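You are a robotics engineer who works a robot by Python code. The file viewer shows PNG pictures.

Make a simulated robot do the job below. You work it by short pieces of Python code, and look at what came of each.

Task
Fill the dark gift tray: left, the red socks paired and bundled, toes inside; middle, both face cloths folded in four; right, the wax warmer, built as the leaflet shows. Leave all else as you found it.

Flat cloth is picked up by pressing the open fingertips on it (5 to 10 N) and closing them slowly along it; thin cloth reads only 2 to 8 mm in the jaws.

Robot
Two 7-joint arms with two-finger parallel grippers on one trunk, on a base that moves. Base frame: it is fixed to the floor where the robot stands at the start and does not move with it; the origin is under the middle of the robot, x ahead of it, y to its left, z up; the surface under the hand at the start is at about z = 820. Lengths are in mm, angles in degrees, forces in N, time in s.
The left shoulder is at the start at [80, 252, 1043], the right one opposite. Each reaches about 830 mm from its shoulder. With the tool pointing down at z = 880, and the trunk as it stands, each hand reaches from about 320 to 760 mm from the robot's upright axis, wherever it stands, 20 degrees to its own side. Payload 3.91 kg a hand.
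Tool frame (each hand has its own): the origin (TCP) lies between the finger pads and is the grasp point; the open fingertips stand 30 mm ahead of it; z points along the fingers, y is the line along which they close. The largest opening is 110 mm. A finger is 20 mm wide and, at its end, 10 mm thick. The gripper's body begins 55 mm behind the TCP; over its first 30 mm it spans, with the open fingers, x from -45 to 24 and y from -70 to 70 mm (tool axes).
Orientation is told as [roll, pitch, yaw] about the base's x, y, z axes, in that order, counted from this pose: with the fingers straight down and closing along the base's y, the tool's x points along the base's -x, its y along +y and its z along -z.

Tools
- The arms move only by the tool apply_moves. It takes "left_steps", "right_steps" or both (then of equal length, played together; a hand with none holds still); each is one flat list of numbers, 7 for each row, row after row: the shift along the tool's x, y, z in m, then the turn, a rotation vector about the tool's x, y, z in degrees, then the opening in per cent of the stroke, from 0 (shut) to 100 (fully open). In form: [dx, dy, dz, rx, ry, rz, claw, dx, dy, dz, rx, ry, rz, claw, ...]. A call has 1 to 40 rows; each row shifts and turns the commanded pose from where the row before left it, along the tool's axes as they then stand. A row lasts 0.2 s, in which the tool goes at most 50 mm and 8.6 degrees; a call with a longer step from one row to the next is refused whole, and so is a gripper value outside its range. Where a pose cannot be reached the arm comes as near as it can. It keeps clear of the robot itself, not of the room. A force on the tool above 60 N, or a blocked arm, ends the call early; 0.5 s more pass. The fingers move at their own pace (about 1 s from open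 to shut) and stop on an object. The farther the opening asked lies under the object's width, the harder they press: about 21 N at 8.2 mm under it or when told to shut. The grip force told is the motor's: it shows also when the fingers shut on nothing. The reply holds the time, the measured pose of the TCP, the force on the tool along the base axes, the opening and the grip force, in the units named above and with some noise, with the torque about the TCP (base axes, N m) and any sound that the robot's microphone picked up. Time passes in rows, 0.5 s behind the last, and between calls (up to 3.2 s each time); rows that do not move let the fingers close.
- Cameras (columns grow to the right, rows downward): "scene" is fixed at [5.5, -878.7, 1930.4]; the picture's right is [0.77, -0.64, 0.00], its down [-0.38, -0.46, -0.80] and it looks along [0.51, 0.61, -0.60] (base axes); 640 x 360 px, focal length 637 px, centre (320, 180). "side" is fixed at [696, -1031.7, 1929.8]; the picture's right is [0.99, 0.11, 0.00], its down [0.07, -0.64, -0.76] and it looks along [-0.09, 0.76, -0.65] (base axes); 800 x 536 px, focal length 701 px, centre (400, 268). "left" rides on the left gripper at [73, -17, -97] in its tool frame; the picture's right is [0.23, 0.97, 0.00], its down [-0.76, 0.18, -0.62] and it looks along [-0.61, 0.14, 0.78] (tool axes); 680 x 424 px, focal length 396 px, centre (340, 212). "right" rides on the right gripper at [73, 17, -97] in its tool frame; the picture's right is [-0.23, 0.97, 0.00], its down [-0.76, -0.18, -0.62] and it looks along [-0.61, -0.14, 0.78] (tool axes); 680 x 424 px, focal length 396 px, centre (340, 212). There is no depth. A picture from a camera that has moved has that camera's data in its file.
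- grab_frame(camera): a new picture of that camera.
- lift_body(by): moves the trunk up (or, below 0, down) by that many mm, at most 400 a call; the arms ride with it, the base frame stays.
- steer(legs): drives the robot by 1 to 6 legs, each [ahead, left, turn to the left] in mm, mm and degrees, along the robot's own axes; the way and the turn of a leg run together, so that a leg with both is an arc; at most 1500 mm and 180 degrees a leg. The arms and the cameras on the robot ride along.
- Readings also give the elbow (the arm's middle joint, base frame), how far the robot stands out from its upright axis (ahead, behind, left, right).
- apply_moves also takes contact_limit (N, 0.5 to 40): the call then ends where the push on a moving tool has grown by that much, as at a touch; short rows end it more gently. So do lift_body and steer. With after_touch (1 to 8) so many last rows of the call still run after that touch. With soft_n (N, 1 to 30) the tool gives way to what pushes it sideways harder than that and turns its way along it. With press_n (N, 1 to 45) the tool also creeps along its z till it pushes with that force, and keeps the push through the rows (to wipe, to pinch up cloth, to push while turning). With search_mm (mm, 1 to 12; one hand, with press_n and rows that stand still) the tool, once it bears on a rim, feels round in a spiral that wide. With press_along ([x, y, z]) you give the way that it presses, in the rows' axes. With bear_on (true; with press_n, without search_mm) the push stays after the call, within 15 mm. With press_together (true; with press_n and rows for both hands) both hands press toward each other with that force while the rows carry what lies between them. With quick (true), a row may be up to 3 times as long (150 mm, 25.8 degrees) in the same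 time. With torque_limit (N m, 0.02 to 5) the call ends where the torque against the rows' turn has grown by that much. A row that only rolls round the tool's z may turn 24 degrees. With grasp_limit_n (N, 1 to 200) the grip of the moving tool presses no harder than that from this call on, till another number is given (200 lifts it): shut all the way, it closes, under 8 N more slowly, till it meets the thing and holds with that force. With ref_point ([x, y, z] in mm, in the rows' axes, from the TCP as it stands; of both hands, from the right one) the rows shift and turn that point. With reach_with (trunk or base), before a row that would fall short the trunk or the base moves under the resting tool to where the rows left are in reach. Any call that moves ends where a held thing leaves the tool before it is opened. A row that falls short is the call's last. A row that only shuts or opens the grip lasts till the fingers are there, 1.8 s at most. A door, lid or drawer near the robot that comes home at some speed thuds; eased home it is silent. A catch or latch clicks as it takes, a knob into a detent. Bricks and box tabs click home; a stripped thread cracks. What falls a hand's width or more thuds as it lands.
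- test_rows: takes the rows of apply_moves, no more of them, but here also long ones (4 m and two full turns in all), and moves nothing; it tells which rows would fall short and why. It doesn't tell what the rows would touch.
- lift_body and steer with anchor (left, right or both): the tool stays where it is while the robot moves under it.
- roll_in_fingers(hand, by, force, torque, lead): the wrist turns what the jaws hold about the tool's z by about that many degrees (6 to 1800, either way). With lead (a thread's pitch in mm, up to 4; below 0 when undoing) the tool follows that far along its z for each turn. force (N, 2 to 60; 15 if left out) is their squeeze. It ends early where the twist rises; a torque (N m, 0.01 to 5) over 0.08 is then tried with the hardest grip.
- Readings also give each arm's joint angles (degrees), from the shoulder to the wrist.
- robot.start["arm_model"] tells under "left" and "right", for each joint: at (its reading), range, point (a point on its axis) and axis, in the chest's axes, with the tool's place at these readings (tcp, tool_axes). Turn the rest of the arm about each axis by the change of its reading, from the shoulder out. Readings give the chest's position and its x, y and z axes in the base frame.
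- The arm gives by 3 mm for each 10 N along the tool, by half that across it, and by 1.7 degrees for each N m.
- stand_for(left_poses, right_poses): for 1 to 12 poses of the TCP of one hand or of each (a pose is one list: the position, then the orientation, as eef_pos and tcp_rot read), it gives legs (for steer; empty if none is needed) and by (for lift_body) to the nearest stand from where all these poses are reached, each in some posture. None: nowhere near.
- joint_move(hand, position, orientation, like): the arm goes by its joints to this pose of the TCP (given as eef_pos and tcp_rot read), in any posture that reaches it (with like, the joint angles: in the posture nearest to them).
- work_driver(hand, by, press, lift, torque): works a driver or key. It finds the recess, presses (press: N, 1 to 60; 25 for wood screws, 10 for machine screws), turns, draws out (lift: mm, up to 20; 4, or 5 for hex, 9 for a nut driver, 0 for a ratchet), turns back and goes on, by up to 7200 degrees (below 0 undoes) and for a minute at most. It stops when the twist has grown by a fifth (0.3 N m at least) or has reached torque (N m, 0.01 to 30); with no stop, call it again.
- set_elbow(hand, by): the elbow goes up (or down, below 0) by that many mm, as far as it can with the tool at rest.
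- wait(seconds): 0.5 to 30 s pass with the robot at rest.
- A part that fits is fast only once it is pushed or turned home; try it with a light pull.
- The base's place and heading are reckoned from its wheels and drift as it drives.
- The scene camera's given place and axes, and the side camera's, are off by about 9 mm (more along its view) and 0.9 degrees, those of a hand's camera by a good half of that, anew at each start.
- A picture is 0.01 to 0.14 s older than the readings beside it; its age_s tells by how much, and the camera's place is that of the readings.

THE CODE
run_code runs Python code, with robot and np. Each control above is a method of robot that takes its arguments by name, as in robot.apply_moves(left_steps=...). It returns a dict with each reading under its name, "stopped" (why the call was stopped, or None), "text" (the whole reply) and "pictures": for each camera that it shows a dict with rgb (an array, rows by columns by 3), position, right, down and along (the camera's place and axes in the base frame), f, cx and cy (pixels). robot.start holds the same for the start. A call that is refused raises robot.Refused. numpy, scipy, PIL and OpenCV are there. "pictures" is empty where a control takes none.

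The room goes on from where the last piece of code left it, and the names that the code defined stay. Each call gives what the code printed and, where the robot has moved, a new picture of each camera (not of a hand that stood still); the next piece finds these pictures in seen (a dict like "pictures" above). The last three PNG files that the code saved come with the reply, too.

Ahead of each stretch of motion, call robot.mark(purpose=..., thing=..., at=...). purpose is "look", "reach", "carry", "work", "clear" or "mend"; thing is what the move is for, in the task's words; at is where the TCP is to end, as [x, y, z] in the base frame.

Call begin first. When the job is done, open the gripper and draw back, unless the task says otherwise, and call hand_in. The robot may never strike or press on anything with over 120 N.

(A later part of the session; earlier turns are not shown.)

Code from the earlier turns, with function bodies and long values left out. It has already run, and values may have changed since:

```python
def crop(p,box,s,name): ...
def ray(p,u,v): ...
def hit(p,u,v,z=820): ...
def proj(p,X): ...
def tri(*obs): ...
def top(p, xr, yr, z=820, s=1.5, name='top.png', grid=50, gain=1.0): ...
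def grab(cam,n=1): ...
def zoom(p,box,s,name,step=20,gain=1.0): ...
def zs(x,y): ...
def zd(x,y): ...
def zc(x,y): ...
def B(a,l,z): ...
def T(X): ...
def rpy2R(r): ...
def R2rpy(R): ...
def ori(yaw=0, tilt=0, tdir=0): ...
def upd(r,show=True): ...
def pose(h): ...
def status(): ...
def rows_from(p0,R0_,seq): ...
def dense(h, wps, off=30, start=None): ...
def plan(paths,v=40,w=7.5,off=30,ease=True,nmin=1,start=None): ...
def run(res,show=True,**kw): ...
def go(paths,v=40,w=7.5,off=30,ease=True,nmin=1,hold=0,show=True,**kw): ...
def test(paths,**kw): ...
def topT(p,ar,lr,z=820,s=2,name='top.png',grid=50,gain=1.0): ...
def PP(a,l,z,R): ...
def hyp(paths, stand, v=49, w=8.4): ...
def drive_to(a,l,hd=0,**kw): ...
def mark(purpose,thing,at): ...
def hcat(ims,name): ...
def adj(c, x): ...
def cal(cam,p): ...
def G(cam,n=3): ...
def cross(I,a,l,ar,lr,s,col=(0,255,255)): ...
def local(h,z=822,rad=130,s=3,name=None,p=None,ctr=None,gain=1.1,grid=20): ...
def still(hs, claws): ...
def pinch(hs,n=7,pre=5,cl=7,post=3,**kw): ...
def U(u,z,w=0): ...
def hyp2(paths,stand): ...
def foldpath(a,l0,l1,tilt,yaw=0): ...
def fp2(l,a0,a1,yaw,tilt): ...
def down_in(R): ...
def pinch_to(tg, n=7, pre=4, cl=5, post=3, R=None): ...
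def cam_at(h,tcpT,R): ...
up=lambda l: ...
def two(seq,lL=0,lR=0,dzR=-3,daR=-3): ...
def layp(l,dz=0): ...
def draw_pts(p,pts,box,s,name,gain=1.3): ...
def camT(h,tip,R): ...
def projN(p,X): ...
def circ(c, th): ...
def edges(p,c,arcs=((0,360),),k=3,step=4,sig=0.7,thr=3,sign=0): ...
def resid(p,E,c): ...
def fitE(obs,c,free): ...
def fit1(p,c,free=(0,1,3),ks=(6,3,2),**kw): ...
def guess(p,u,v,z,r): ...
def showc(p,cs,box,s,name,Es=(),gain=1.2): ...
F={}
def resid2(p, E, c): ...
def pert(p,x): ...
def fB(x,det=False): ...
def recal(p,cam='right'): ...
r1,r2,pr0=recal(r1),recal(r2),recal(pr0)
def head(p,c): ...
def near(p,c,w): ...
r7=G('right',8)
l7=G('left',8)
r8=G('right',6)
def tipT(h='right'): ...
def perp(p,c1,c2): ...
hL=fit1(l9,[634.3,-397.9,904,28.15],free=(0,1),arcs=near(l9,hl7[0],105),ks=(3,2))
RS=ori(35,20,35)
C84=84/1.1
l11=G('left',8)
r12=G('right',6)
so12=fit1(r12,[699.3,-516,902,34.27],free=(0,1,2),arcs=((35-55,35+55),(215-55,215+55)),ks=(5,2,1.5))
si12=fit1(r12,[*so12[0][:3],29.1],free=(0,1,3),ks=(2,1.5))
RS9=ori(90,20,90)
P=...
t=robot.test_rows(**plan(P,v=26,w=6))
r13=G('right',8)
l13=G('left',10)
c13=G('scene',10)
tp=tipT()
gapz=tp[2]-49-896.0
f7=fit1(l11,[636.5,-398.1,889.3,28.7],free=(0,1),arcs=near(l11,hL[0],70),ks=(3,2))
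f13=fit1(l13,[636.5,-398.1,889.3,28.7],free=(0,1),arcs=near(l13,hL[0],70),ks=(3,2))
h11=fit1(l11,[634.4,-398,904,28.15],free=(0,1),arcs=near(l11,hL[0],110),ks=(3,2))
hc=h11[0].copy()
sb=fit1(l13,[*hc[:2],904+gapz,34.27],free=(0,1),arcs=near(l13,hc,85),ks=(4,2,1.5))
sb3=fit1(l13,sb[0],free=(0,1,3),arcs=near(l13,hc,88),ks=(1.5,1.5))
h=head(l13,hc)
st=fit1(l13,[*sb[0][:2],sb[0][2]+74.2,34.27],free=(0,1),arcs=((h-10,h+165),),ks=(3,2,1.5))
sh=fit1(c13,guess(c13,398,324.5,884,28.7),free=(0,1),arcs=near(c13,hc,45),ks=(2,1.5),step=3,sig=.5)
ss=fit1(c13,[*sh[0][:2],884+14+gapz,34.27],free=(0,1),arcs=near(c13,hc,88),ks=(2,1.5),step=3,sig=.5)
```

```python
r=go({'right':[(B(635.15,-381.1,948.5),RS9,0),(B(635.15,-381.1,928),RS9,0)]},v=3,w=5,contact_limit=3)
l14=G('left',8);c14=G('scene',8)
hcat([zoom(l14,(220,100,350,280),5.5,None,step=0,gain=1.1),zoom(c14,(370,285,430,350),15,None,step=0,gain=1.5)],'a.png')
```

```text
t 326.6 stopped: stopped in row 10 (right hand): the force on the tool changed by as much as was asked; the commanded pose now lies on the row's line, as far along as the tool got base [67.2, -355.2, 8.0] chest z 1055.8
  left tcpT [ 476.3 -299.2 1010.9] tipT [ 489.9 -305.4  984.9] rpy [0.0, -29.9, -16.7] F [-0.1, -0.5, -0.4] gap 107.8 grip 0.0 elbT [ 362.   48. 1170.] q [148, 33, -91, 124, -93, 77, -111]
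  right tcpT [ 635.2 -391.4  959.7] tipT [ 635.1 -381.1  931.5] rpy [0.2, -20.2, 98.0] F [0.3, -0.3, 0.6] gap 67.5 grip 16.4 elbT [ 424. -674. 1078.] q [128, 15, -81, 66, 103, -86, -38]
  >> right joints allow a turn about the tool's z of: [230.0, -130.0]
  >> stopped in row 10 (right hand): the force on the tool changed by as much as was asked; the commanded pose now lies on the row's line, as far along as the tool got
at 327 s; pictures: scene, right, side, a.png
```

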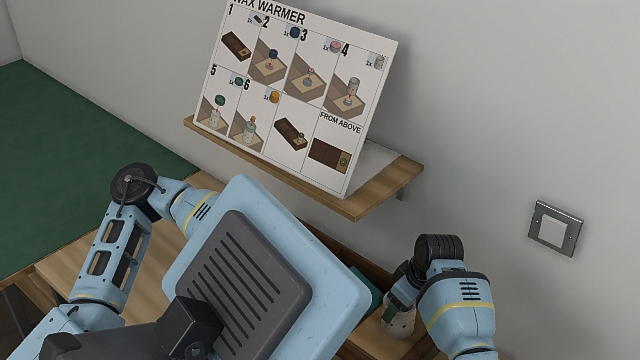

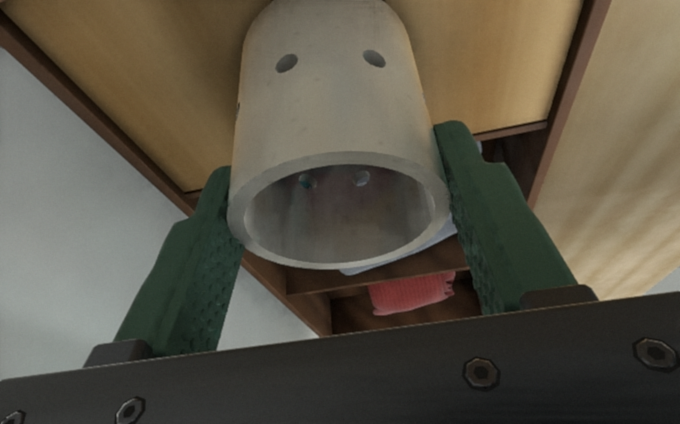

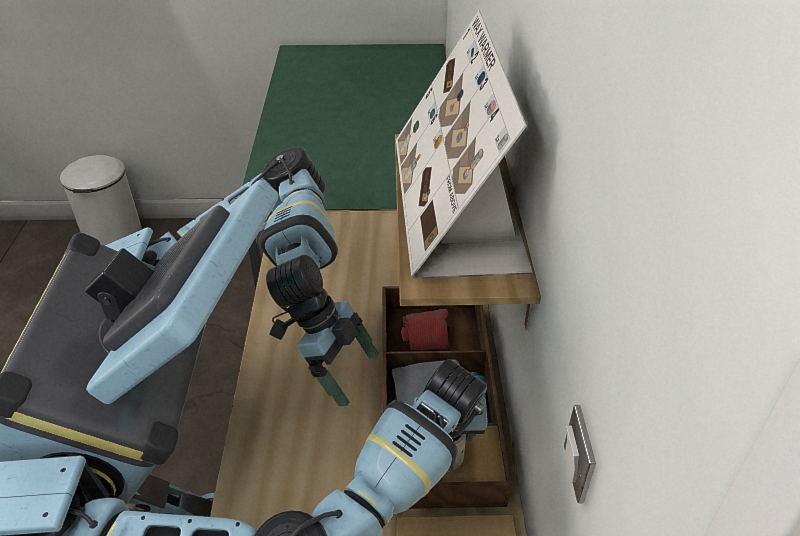

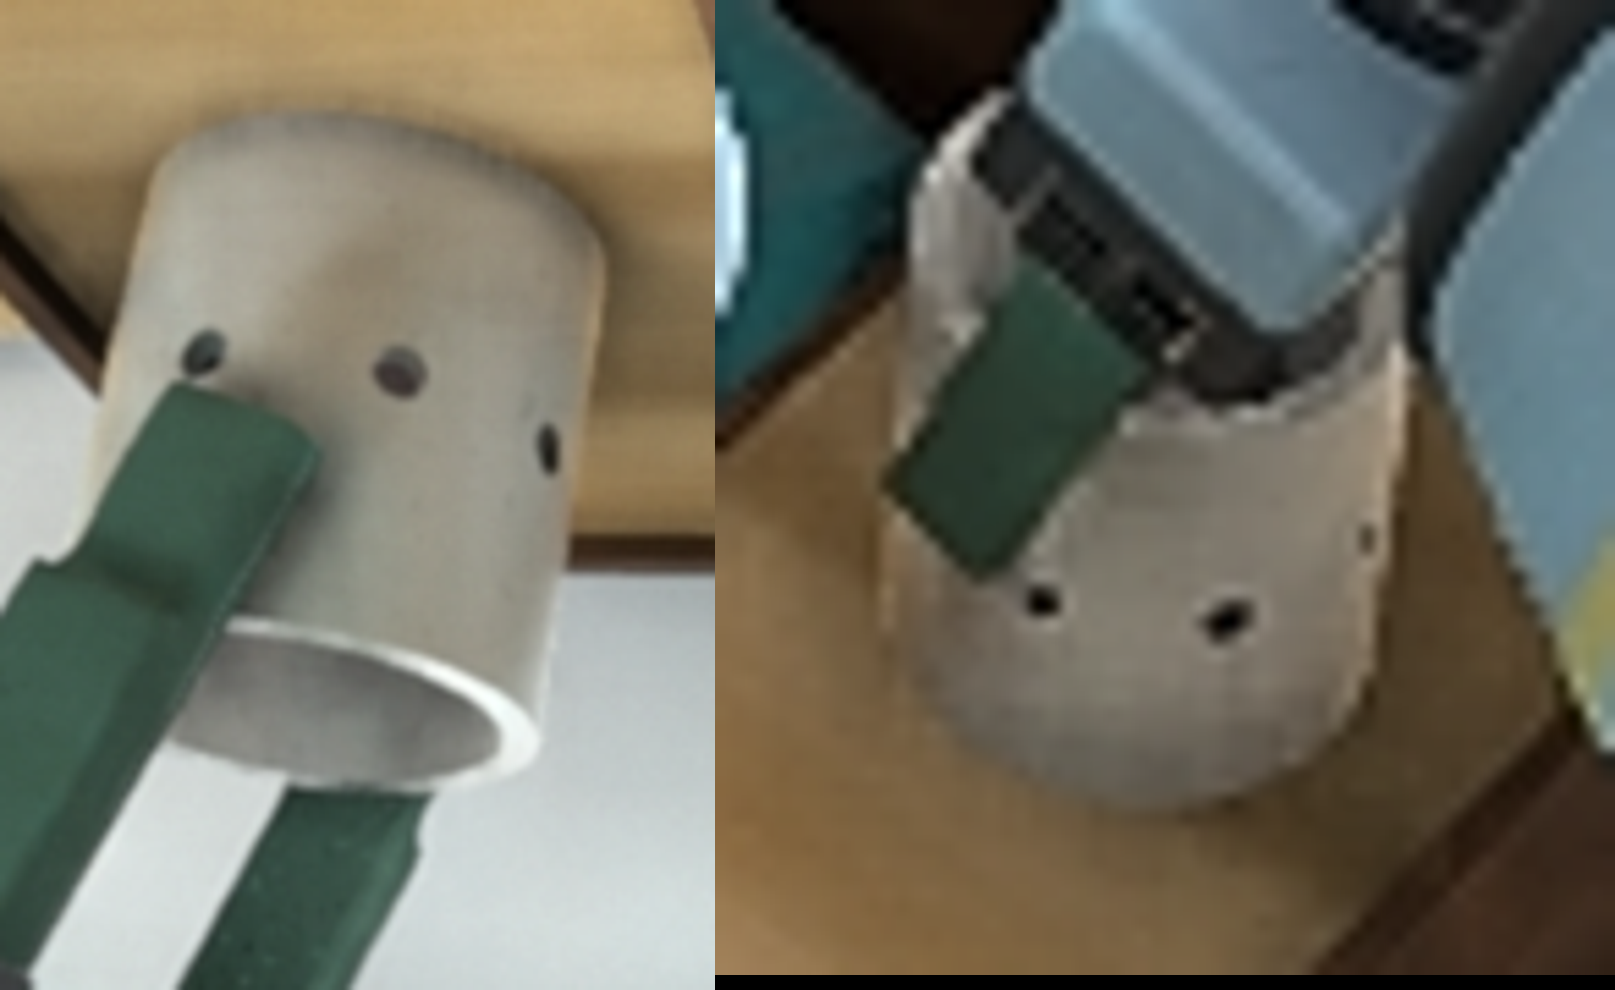

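```python
d7i=fit1(r7,[694,-617,851,34],free=(0,1),arcs=((20,235),),ks=(10,5,2));d7i=fit1(r7,d7i[0],free=(0,1,3),arcs=((20,235),),ks=(2,1.5));print('r7 i',d7i[0].round(2),d7i[2],len(d7i[1]))
d7o=fit1(r7,[*d7i[0][:3],d7i[0][3]+4.5],free=(0,1,3),arcs=((20,235),),ks=(3,2,1.5));print('r7 o',d7o[0].round(2),d7o[2])
d8i=fit1(r8,d7i[0],free=(0,1,3),arcs=((60,215),),ks=(6,3,1.5));print('r8 i',d8i[0].round(2),d8i[2],len(d8i[1]))
d12i=fit1(r12,d7i[0],free=(0,1,3),arcs=((0,130),),ks=(6,3,1.5));print('r12 i',d12i[0].round(2),d12i[2],len(d12i[1]))
dd=fitE([(r7,d7i[1]),(r8,d8i[1]),(r12,d12i[1]),(pr0,F['dish_i0'][1])],d7i[0],[0,1,2,3]);print('multi',dd)
do=fitE([(r7,d7o[1])],[*dd[0][:3],38.5],[0,1,3]);print('outer',do)
db=fit1(r7,[*do[0][:2],do[0][2]-17,do[0][3]],free=(2,),arcs=near(r7,do[0],50),ks=(10,4,2));print('lower edge',db[0].round(2),db[2])
df=fit1(r7,[*do[0][:2],do[0][2]-9,dd[0][3]],free=(2,),arcs=((20,70),),ks=(5,2));print('floor?',df[0].round(2))
w0=fitE([(pr0,F['wax0'][1])],[587,-637,849,14],[0,1,3]);print('wax',w0)
wb=fit1(pr0,[*w0[0][:2],829,w0[0][3]],free=(2,),arcs=((130,230),),ks=(4,2));print('wax base',wb[0].round(2))
hcat([showc(r7,[d7i[0],do[0],db[0],df[0]],(0,0,200,220),4,None),showc(r8,[d8i[0]],(0,20,200,260),3.66,None,gain=1.7)],'a.png')
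zoom(l7,(0,100,180,200),7,'b.png',step=0)
```

```text
r7 i [ 693.28 -614.23  851.     34.13] 0.06476338674294167 48
r7 o [ 693.28 -614.18  851.     38.79] 0.1025712301064708
r8 i [ 693.07 -614.5   851.     34.14] 0.09491915843020156 33
r12 i [ 695.17 -615.2   851.     34.13] 0.10108151319684805 29
multi (array([ 693.27277466, -615.69667266,  851.91299526,   35.15539798]), 0.5763279281893041)
outer (array([ 692.4142143 , -614.50588257,  851.91299526,   38.52167052]), 0.10257122955529259)
lower edge [ 692.41 -614.51  834.1    38.52] 0.06852487049175177
floor? [ 692.41 -614.51  840.42   35.16]
wax (array([ 586.97171752, -637.76932557,  849.        ,   13.87768631]), 0.16737390492881601)
wax base [ 586.97 -637.77  829.02   13.88]
at 327 s; pictures: a.png, b.png
```

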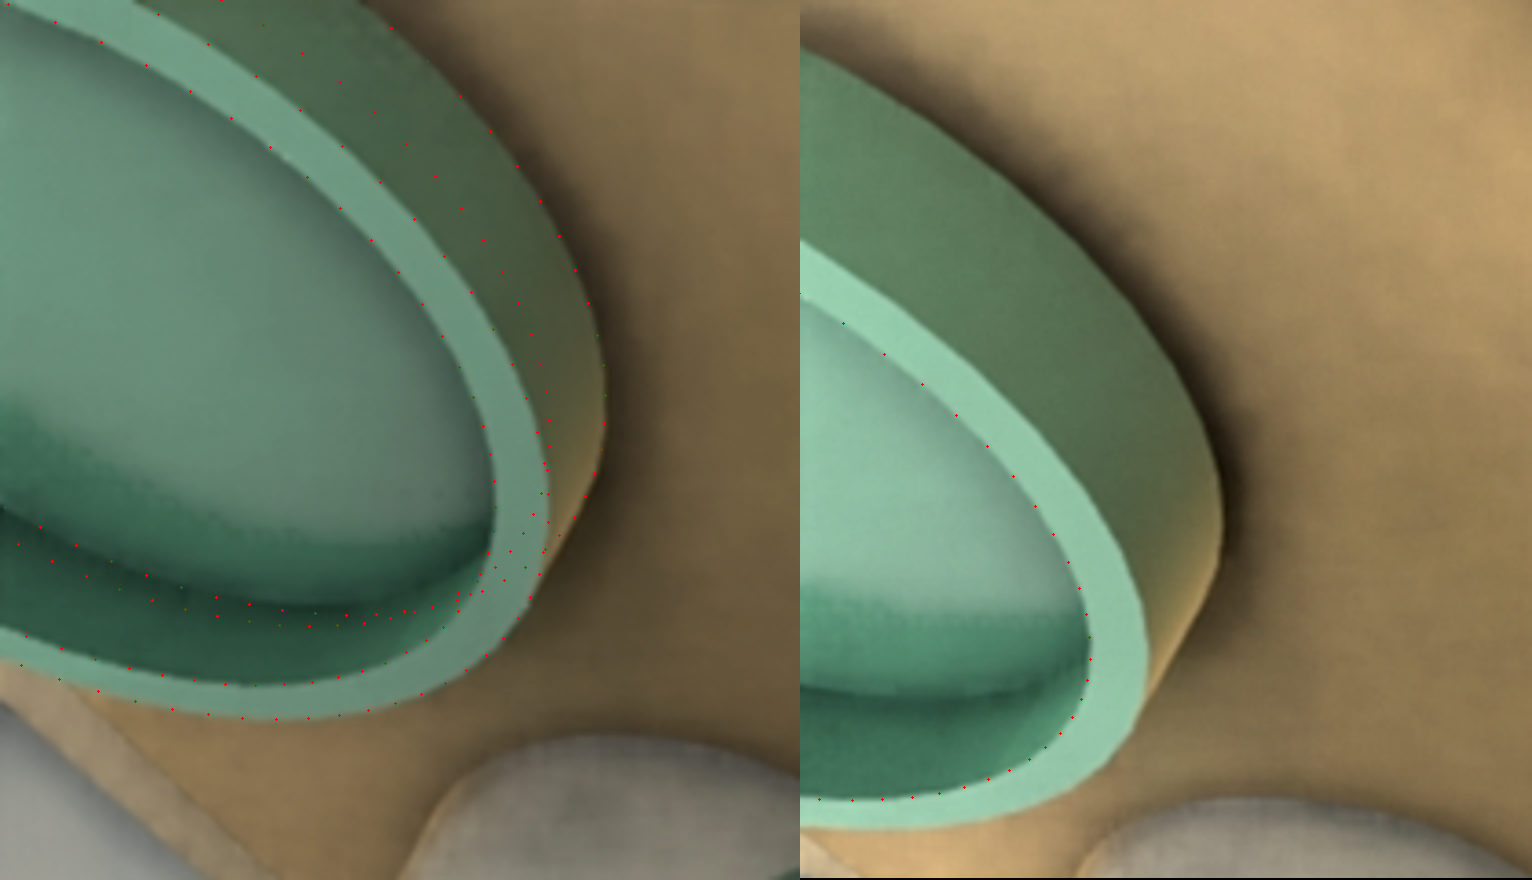

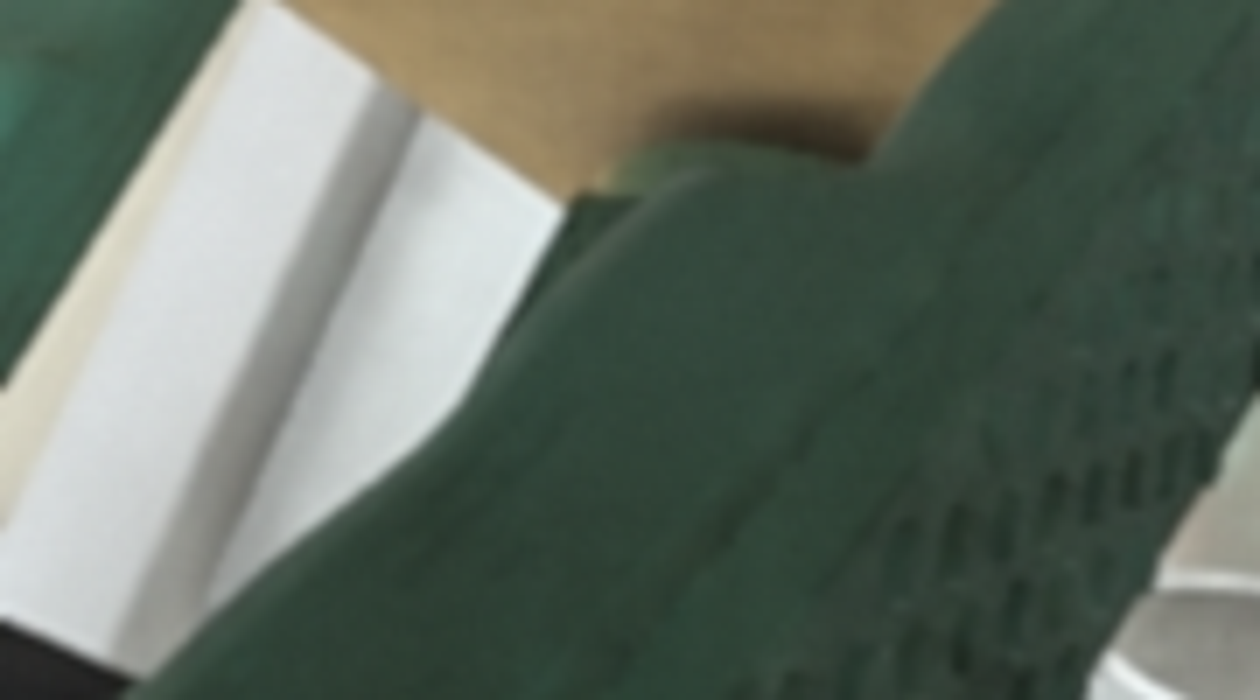

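```python
C94=94/1.1
mark('clear','wax warmer: white shade',B(635,-440,990))
go({'right':[(B(635.1,-381.3,932),RS9,C84)]},v=3,w=5,hold=1,show=False)
P={'right':[(B(635,-400,950),RS9,C84),(B(636,-445,960),RS9,C94),(B(655,-540,928),ori(60,20,60),C94),(B(688,-616,870),RS,C94)]}
t=robot.test_rows(**plan(P,v=32,w=6.5));print(t['text'])
mark('reach','wax warmer: green dish',B(687,-619,866))
go(P,v=32,w=6.5)
r15=G('right',8);l15=G('left',10)
di=fit1(r15,[694.5,-615,851,34.13],free=(0,1,2),ks=(5,2,1.5));print('dish i',di[0].round(2),di[2])
do=fit1(r15,[*di[0][:3],38.8],free=(0,1,3),ks=(2,1.5));print('dish o',do[0].round(2),do[2])
sL=fit1(l15,[634,-397.5,964,34.27],free=(0,1,2),ks=(3,2,1.5),sign=-1);print('shade top L',sL[0].round(2),sL[2])
hcat([showc(r15,[di[0],do[0]],(160,0,520,260),3,None),showc(l15,[sL[0]],(220,100,350,280),4.4,None,gain=1.1)],'a.png')
```

```text
every row is in reach
t 330.3 stopped: None base [67.2, -355.2, 8.0] chest z 1060.4
  left tcpT [ 476.3 -299.2 1011. ] tipT [ 489.9 -305.4  985. ] rpy [0.0, -29.9, -16.7] F [-0.2, -0.4, -0.7] gap 107.8 grip 0.0 elbT [ 362.   48. 1173.] q [148, 33, -92, 124, -94, 76, -111]
  right tcpT [ 679.2 -622.6  898.8] tipT [ 687.8 -616.8  870.7] rpy [-0.5, -20.3, 42.9] F [0.4, -0.3, 0.6] gap 92.8 grip 0.1 elbT [ 361. -818. 1052.] q [123, 43, -85, 79, 88, -74, 2]
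  >> right joints allow a turn about the tool's z of: [170.0, -170.0]
dish i [ 695.3  -615.77  851.2    34.13] 0.10020288865601068
dish o [ 695.31 -615.72  851.2    38.81] 0.11000192213996735
shade top L [ 628.71 -395.31  966.27   34.27] 0.5267341872192001
at 330 s; pictures: scene, right, side, a.png
```

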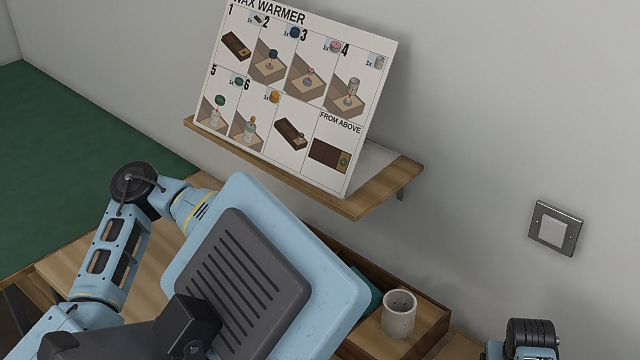

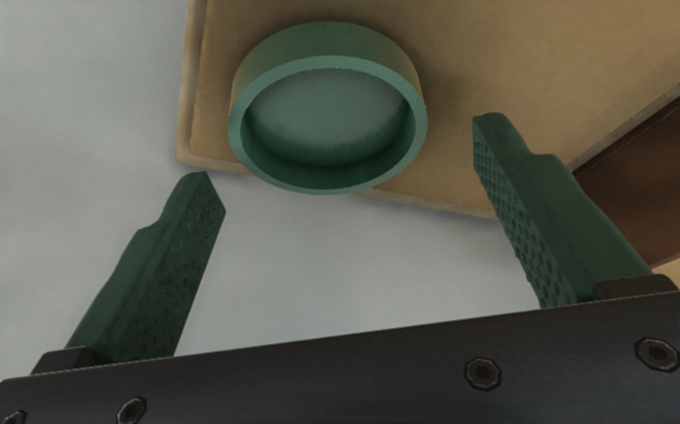

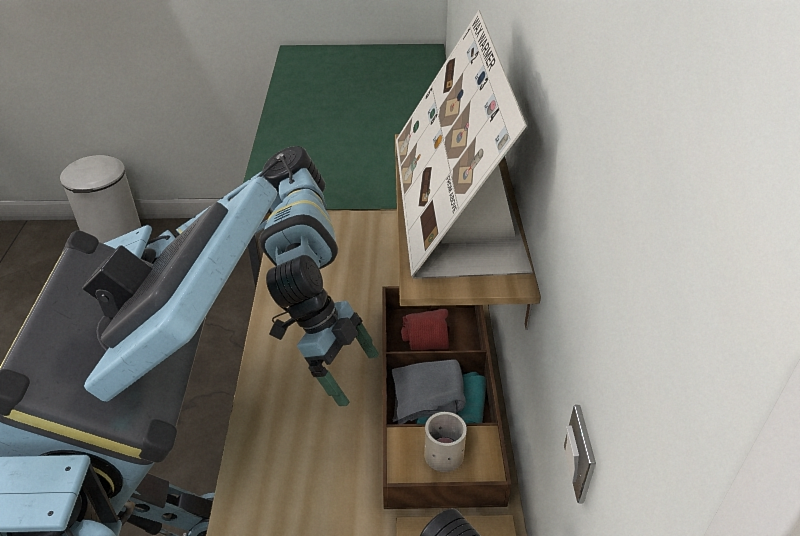

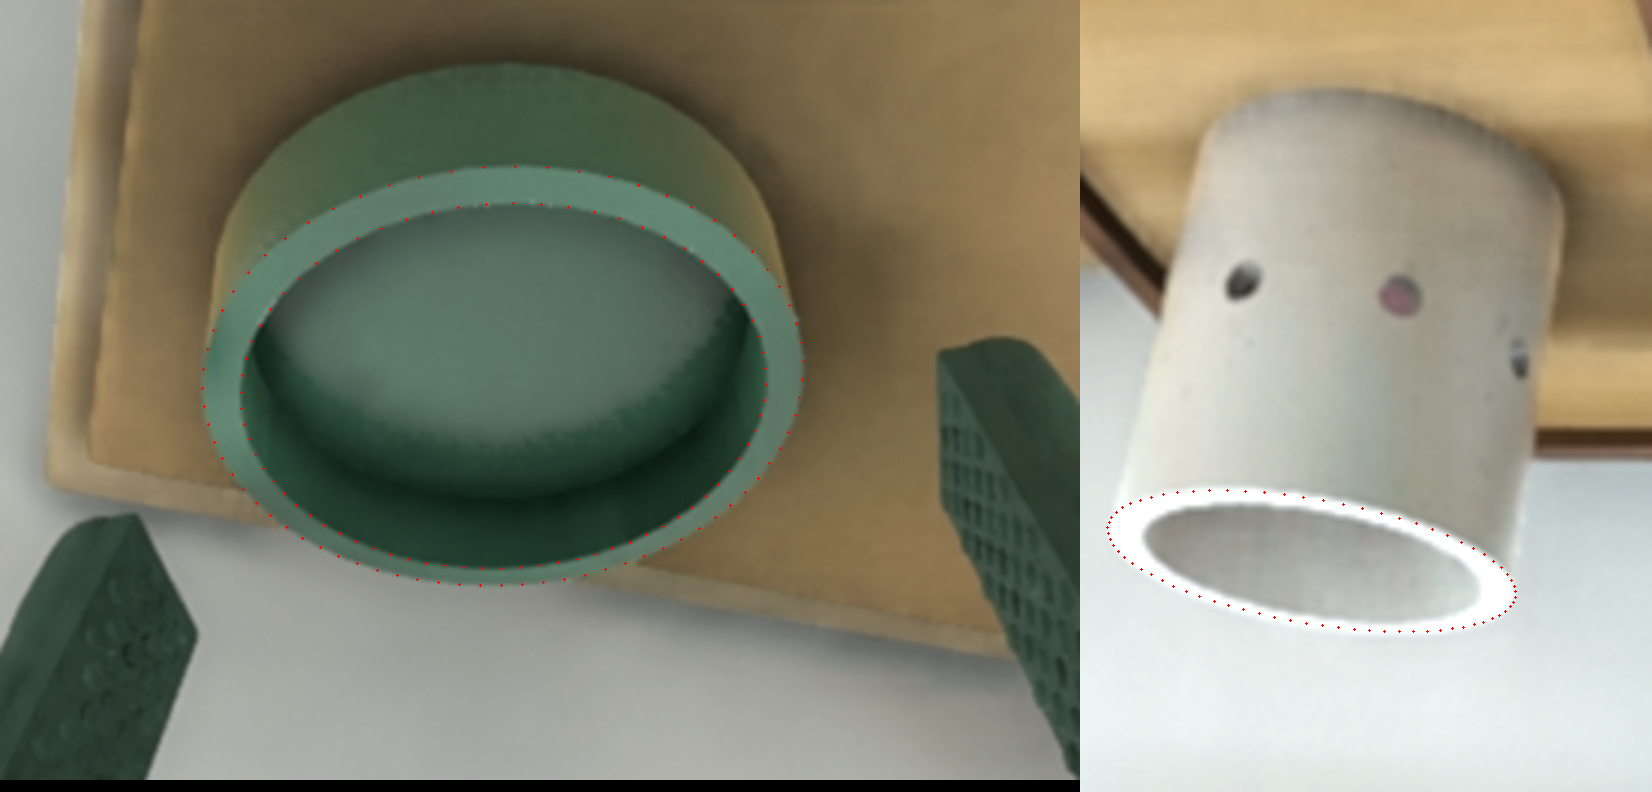

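```python
go({'right':[(B(694.5,-615,850),RS,C94),(B(697.3,-614.4,838),RS,C94)]},v=12,w=5,show=False)
run(still(['right'],{'right':[0]}),grasp_limit_n=16)
r16=G('right',6)
di=fit1(r16,[695.3,-615.75,851,34.13],free=(0,1,2),ks=(5,2,1.5));print('dish i',di[0].round(2),di[2],'rel',(di[0][:3]-tipT()).round(2))
dl=fit1(r16,[*di[0][:2],833,38.8],free=(2,),arcs=near(r16,di[0],50),ks=(5,2));print('lower edge',dl[0].round(2))
showc(r16,[di[0],dl[0]],(160,0,520,300),3,'a.png')
```

```text
t 332.7 stopped: None base [67.2, -355.2, 8.0] chest z 1060.4
  left tcpT [ 476.3 -299.2 1011. ] tipT [ 489.9 -305.4  985. ] rpy [0.0, -29.9, -16.7] F [0.3, -0.5, -0.6] gap 107.8 grip 0.0 elbT [ 362.   48. 1173.] q [148, 33, -92, 124, -94, 76, -111]
  right tcpT [ 688.7 -619.3  866.3] tipT [ 696.9 -613.3  838.1] rpy [0.2, -19.7, 43.3] F [0.5, 0.1, 0.7] gap 77.1 grip 14.1 elbT [ 368. -808. 1036.] q [120, 41, -85, 76, 87, -72, -1]
  >> right joints allow a turn about the tool's z of: [170.0, -170.0]
dish i [ 694.44 -614.46  850.84   34.13] 0.10587848814357231 rel [-2.47 -1.11 12.78]
lower edge [ 694.44 -614.46  832.91   38.8 ]
at 333 s; pictures: scene, right, side, a.png
```

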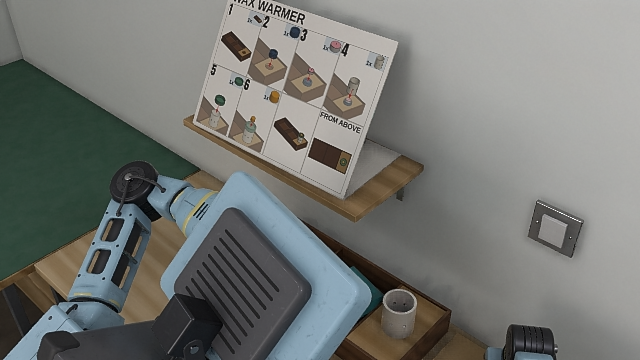

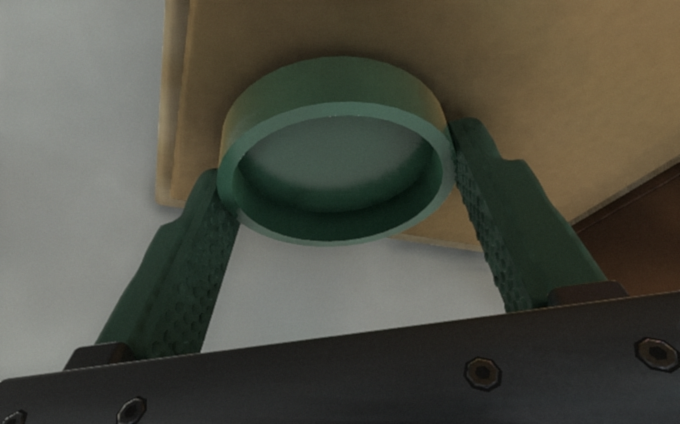

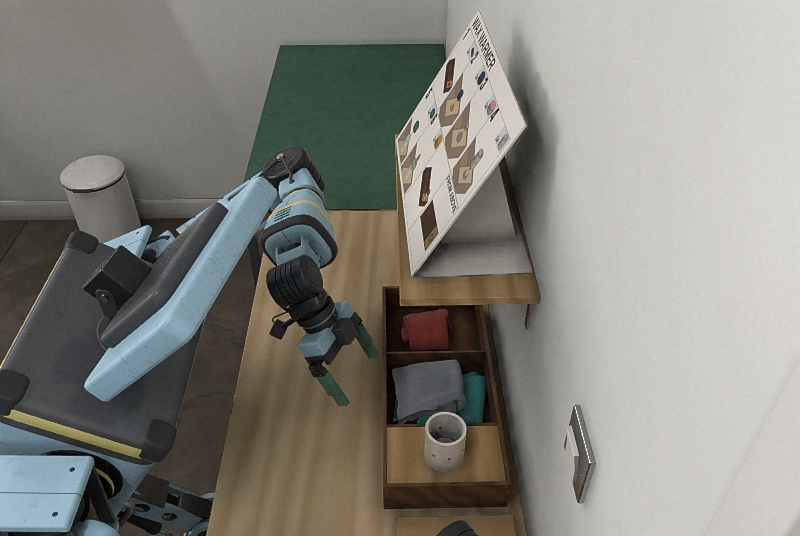

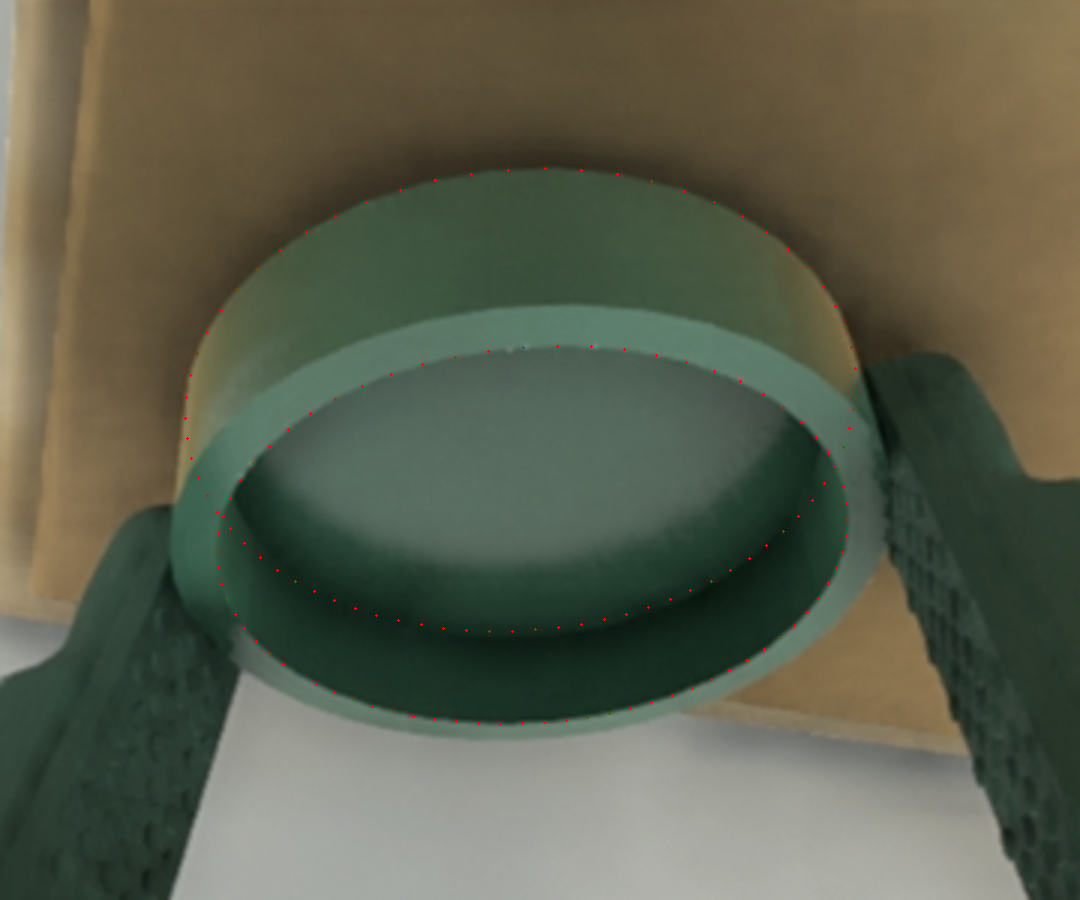

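```python
P={'right':[(B(695,-613,868),RS,0),(B(672,-570,945),ori(50,20,50),0),(B(645,-470,988),ori(78,20,78),0),(B(635.5,-392,989),RS9,0),(B(635.15,-381.85,979),RS9,0)]}
t=robot.test_rows(**plan(P,v=30,w=6));print(t['text'])
mark('carry','wax warmer: green dish',B(635.2,-392,990))
go(P,v=30,w=6)
r17=G('right',8);l17=G('left',10);c17=G('scene',10)
hcat([zoom(r17,(180,0,500,260),3.2,None,step=0,gain=1.3),zoom(l17,(200,170,350,300),5.5,None,step=0,gain=1.0)],'a.png')
zoom(c17,(370,260,440,350),10,'b.png',step=0,gain=1.5)
```

```text
every row is in reach
t 335.9 stopped: None base [67.2, -355.2, 8.0] chest z 1052.9
  left tcpT [ 476.4 -299.2 1010.8] tipT [ 490.  -305.5  984.8] rpy [0.0, -29.9, -16.7] F [0.2, -0.6, -0.6] gap 107.8 grip 0.0 elbT [ 362.   47. 1170.] q [149, 33, -92, 124, -93, 77, -111]
  right tcpT [ 636.1 -392.1 1008.2] tipT [ 636.2 -381.8  980. ] rpy [0.0, -20.1, 97.7] F [0.5, -0.5, -1.1] gap 77.1 grip 14.7 elbT [ 424. -662. 1094.] q [131, 13, -76, 62, 102, -92, -38]
  >> right joints allow a turn about the tool's z of: [210.0, -130.0]
at 336 s; pictures: scene, right, side, a.png, b.png
```

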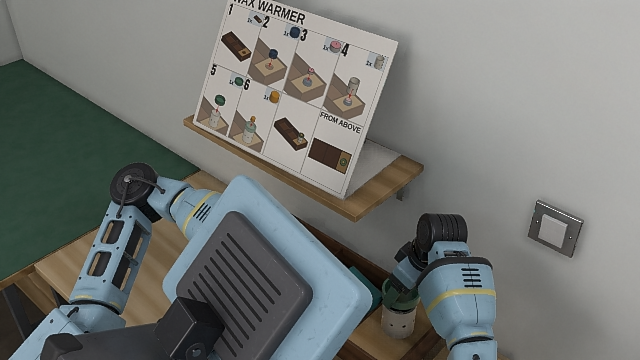

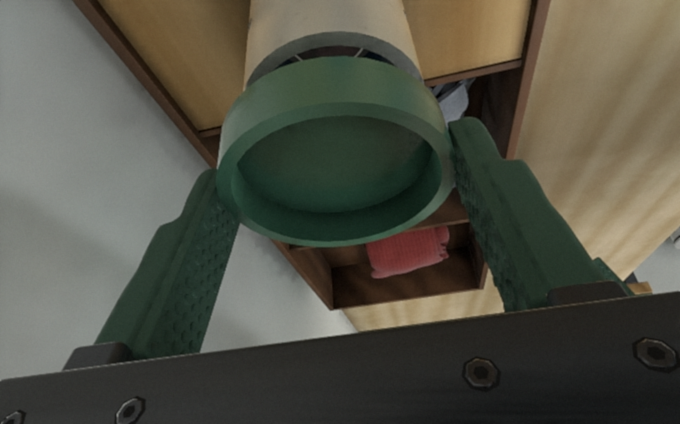

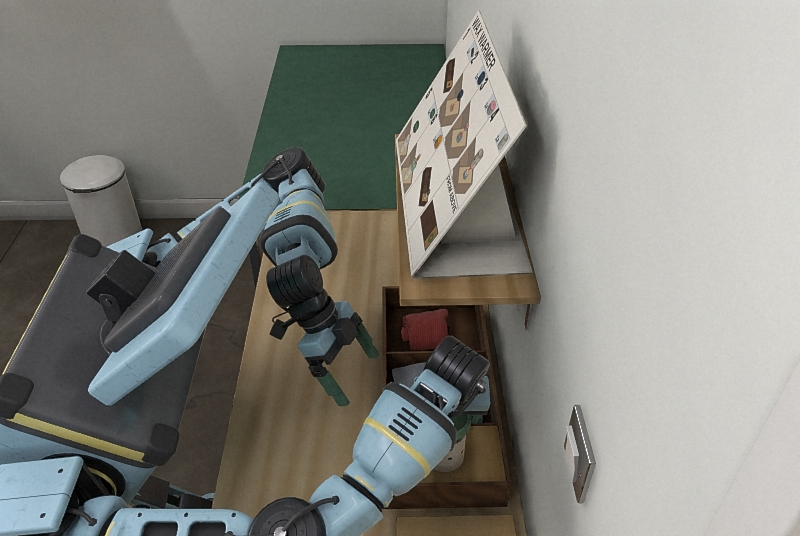

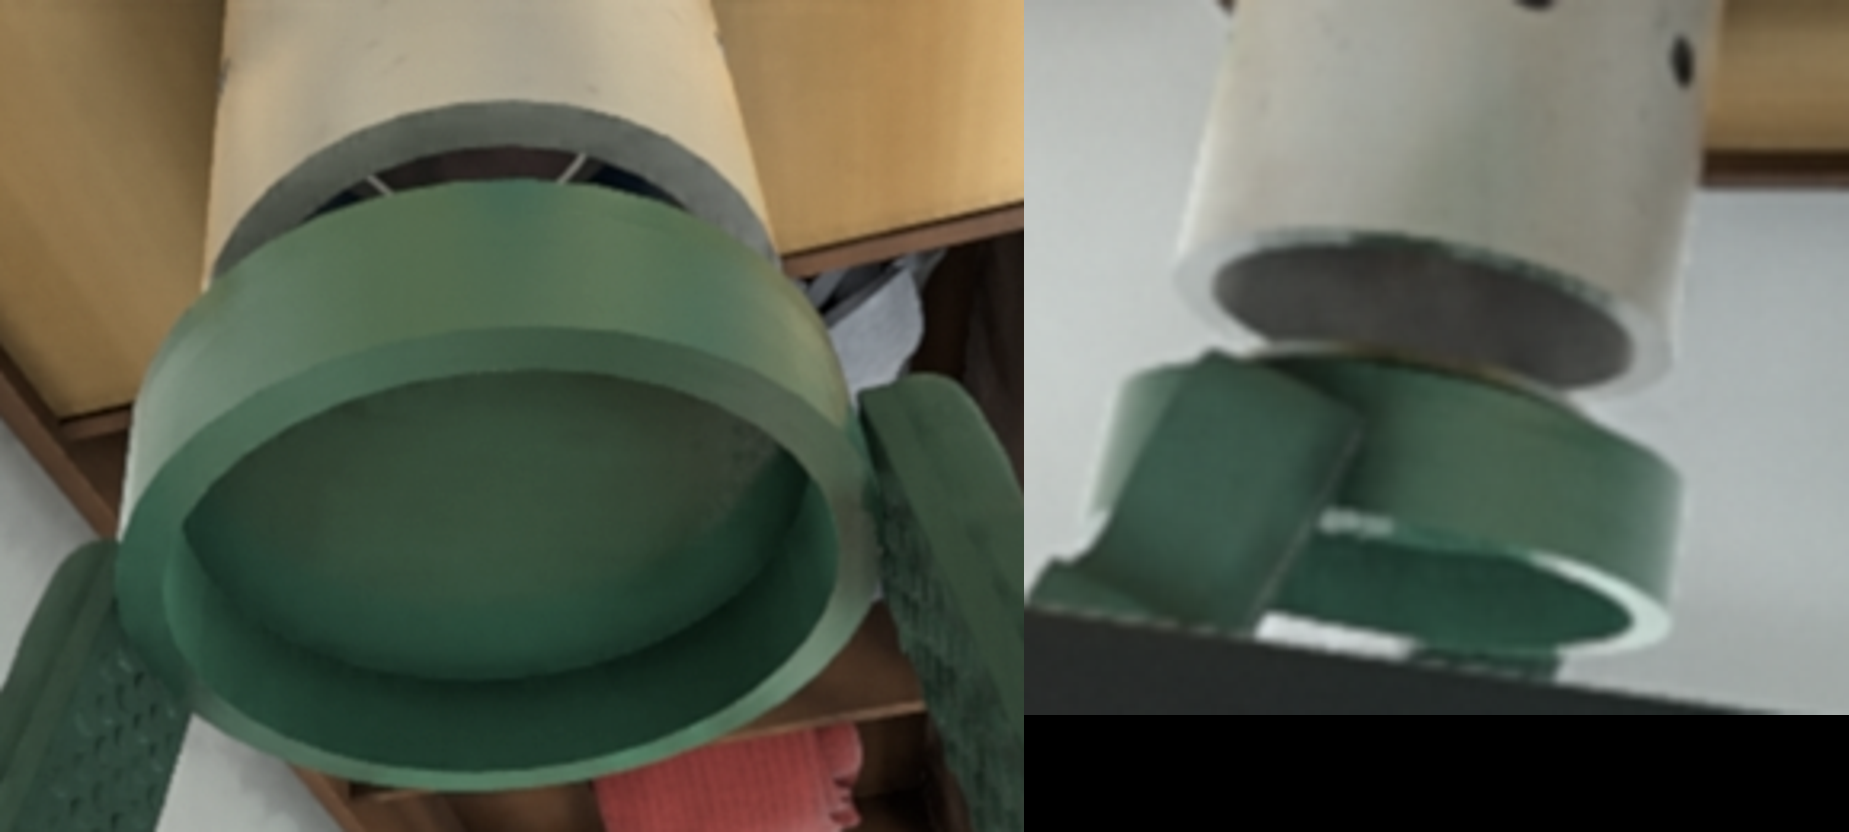

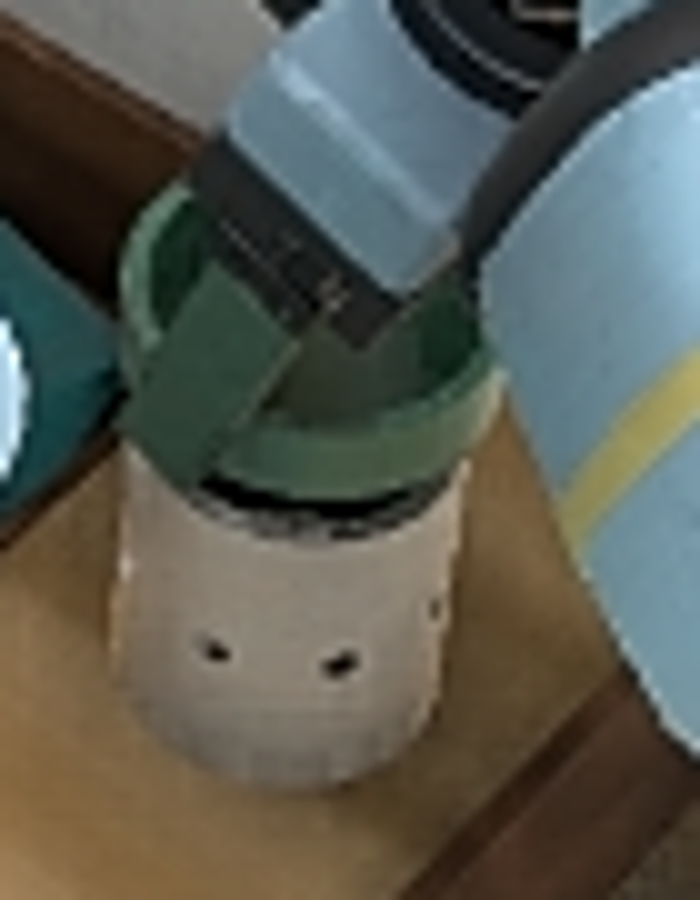

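```python
tp=tipT()
di=fit1(r17,[tp[0]-.5,tp[1]-2.7,tp[2]+12.8,34.13],free=(0,1,2),ks=(3,2,1.5));print('dish top',di[0].round(2),di[2])
dl=fit1(r17,[*di[0][:2],di[0][2]-17.9,38.8],free=(0,1),arcs=near(r17,di[0],70),ks=(2,1.5));print('dish low',dl[0].round(2),dl[2])
so=fit1(r17,[634.6,-384.5,956.4,34.27],free=(0,1),arcs=near(r17,di[0],62),ks=(4,2,1.5));print('shade o',so[0].round(2),so[2],perp(r17,dl[0],so[0]))
so3=fit1(r17,so[0],free=(0,1,2),arcs=near(r17,di[0],62),ks=(1.5,));print('shade o z',so3[0].round(2),so3[2])
sL=fit1(l17,[634,-397.5,964,29.2],free=(0,1),arcs=near(l17,hc,125),ks=(3,2,1.5));print('L shade i',sL[0].round(2),sL[2])
sL2=fit1(l17,sL[0],free=(0,1,3),arcs=near(l17,hc,125),ks=(1.5,));print('L shade i r',sL2[0].round(2),sL2[2])
h=head(l17,hc);gz=dl[0][2]-956.4
dL=fit1(l17,[*sL[0][:2],964+gz,38.8],free=(0,1),arcs=((h+92,h+165),(h+235,h+268)),ks=(3,2,1.5),step=2);print('L dish low',dL[0].round(2),dL[2],perp(l17,dL[0],sL[0]))
dT=fit1(l17,[*dL[0][:2],964+gz+17.9,38.8],free=(0,1),arcs=((h+20,h+170),),ks=(2,1.5),step=2);print('L dish top',dT[0].round(2),dT[2],perp(l17,dT[0],sL[0]))
hcat([showc(l17,[sL[0],dL[0],dT[0],[*dL[0][:2],964+gz-5,28.2]],(205,200,335,295),8,None,gain=1.0),showc(r17,[so[0],dl[0]],(210,10,460,150),3.5,None)],'a.png')
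```

```text
dish top [ 635.45 -384.1   993.12   34.13] 0.1999455434794418
dish low [ 635.4  -383.94  975.22   38.8 ] 0.40046869323574336
shade o [ 634.18 -383.15  956.4    34.27] 0.0984609044555077 (-1.33, -0.59)
shade o z [ 634.18 -383.15  956.4    34.27] 0.09537327456044091
L shade i [ 634.18 -397.86  964.     29.2 ] 0.2700127506432714
L shade i r [ 634.05 -397.83  964.     29.08] 0.29983304878337824
L dish low [ 634.7  -398.34  982.82   38.8 ] 0.2976509694727453 (-0.21, 0.68)
L dish top [ 637.04 -398.72 1000.72   38.8 ] 0.5530783351412433 (0.47, 2.95)
at 336 s; pictures: a.png
```

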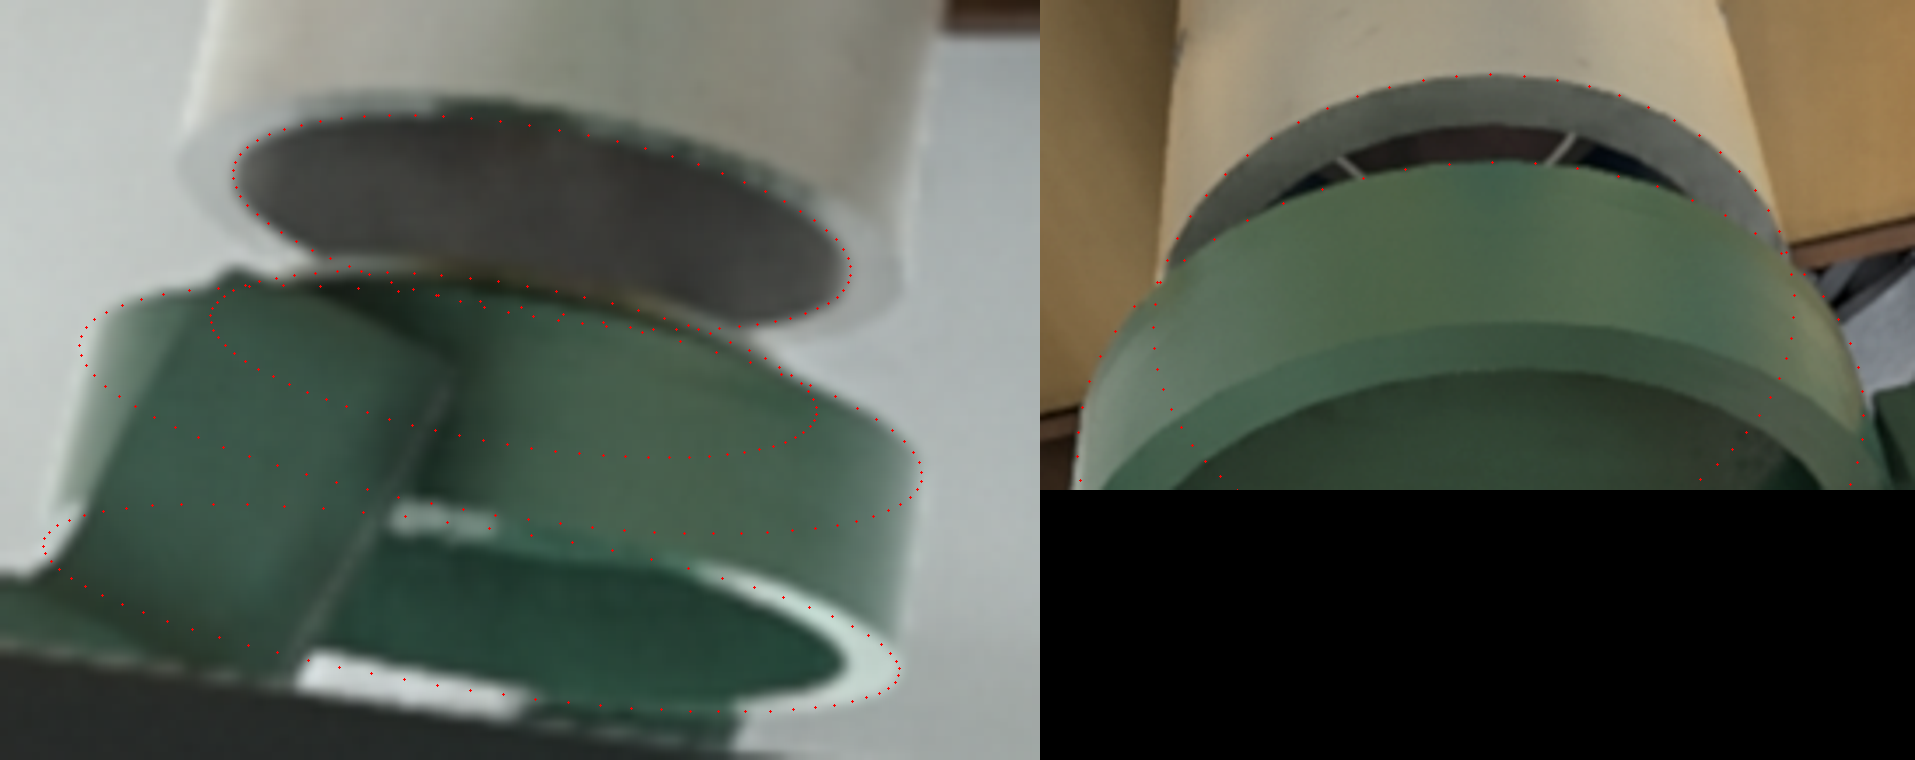

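```python
r=go({'right':[(B(635.0,-381.0,975),RS9,0),(B(635.0,-381.0,958.5),RS9,0)]},v=3,w=5,contact_limit=3)
r18=G('right',6);l18=G('left',8)
hcat([zoom(r18,(180,0,500,260),3,None,step=0,gain=1.3),zoom(l18,(200,150,350,290),5.5,None,step=0,gain=1.0)],'a.png')
```

```text
t 338.2 stopped: stopped in row 9 (right hand): the force on the tool changed by as much as was asked; the commanded pose now lies on the row's line, as far along as the tool got base [67.2, -355.2, 8.0] chest z 1054.2
  left tcpT [ 476.3 -299.2 1010.9] tipT [ 489.9 -305.4  984.9] rpy [0.0, -29.9, -16.7] F [0.3, -0.4, -0.7] gap 107.8 grip 0.2 elbT [ 361.   48. 1170.] q [149, 33, -92, 124, -93, 77, -111]
  right tcpT [ 635.  -391.5  990.3] tipT [ 635.  -381.1  962.1] rpy [0.0, -20.2, 98.2] F [0.7, -0.5, 0.1] gap 77.1 grip 14.5 elbT [ 424. -667. 1087.] q [130, 14, -78, 64, 102, -90, -38]
  >> right joints allow a turn about the tool's z of: [210.0, -130.0]
  >> stopped in row 9 (right hand): the force on the tool changed by as much as was asked; the commanded pose now lies on the row's line, as far along as the tool got
at 338 s; pictures: scene, right, side, a.png
```

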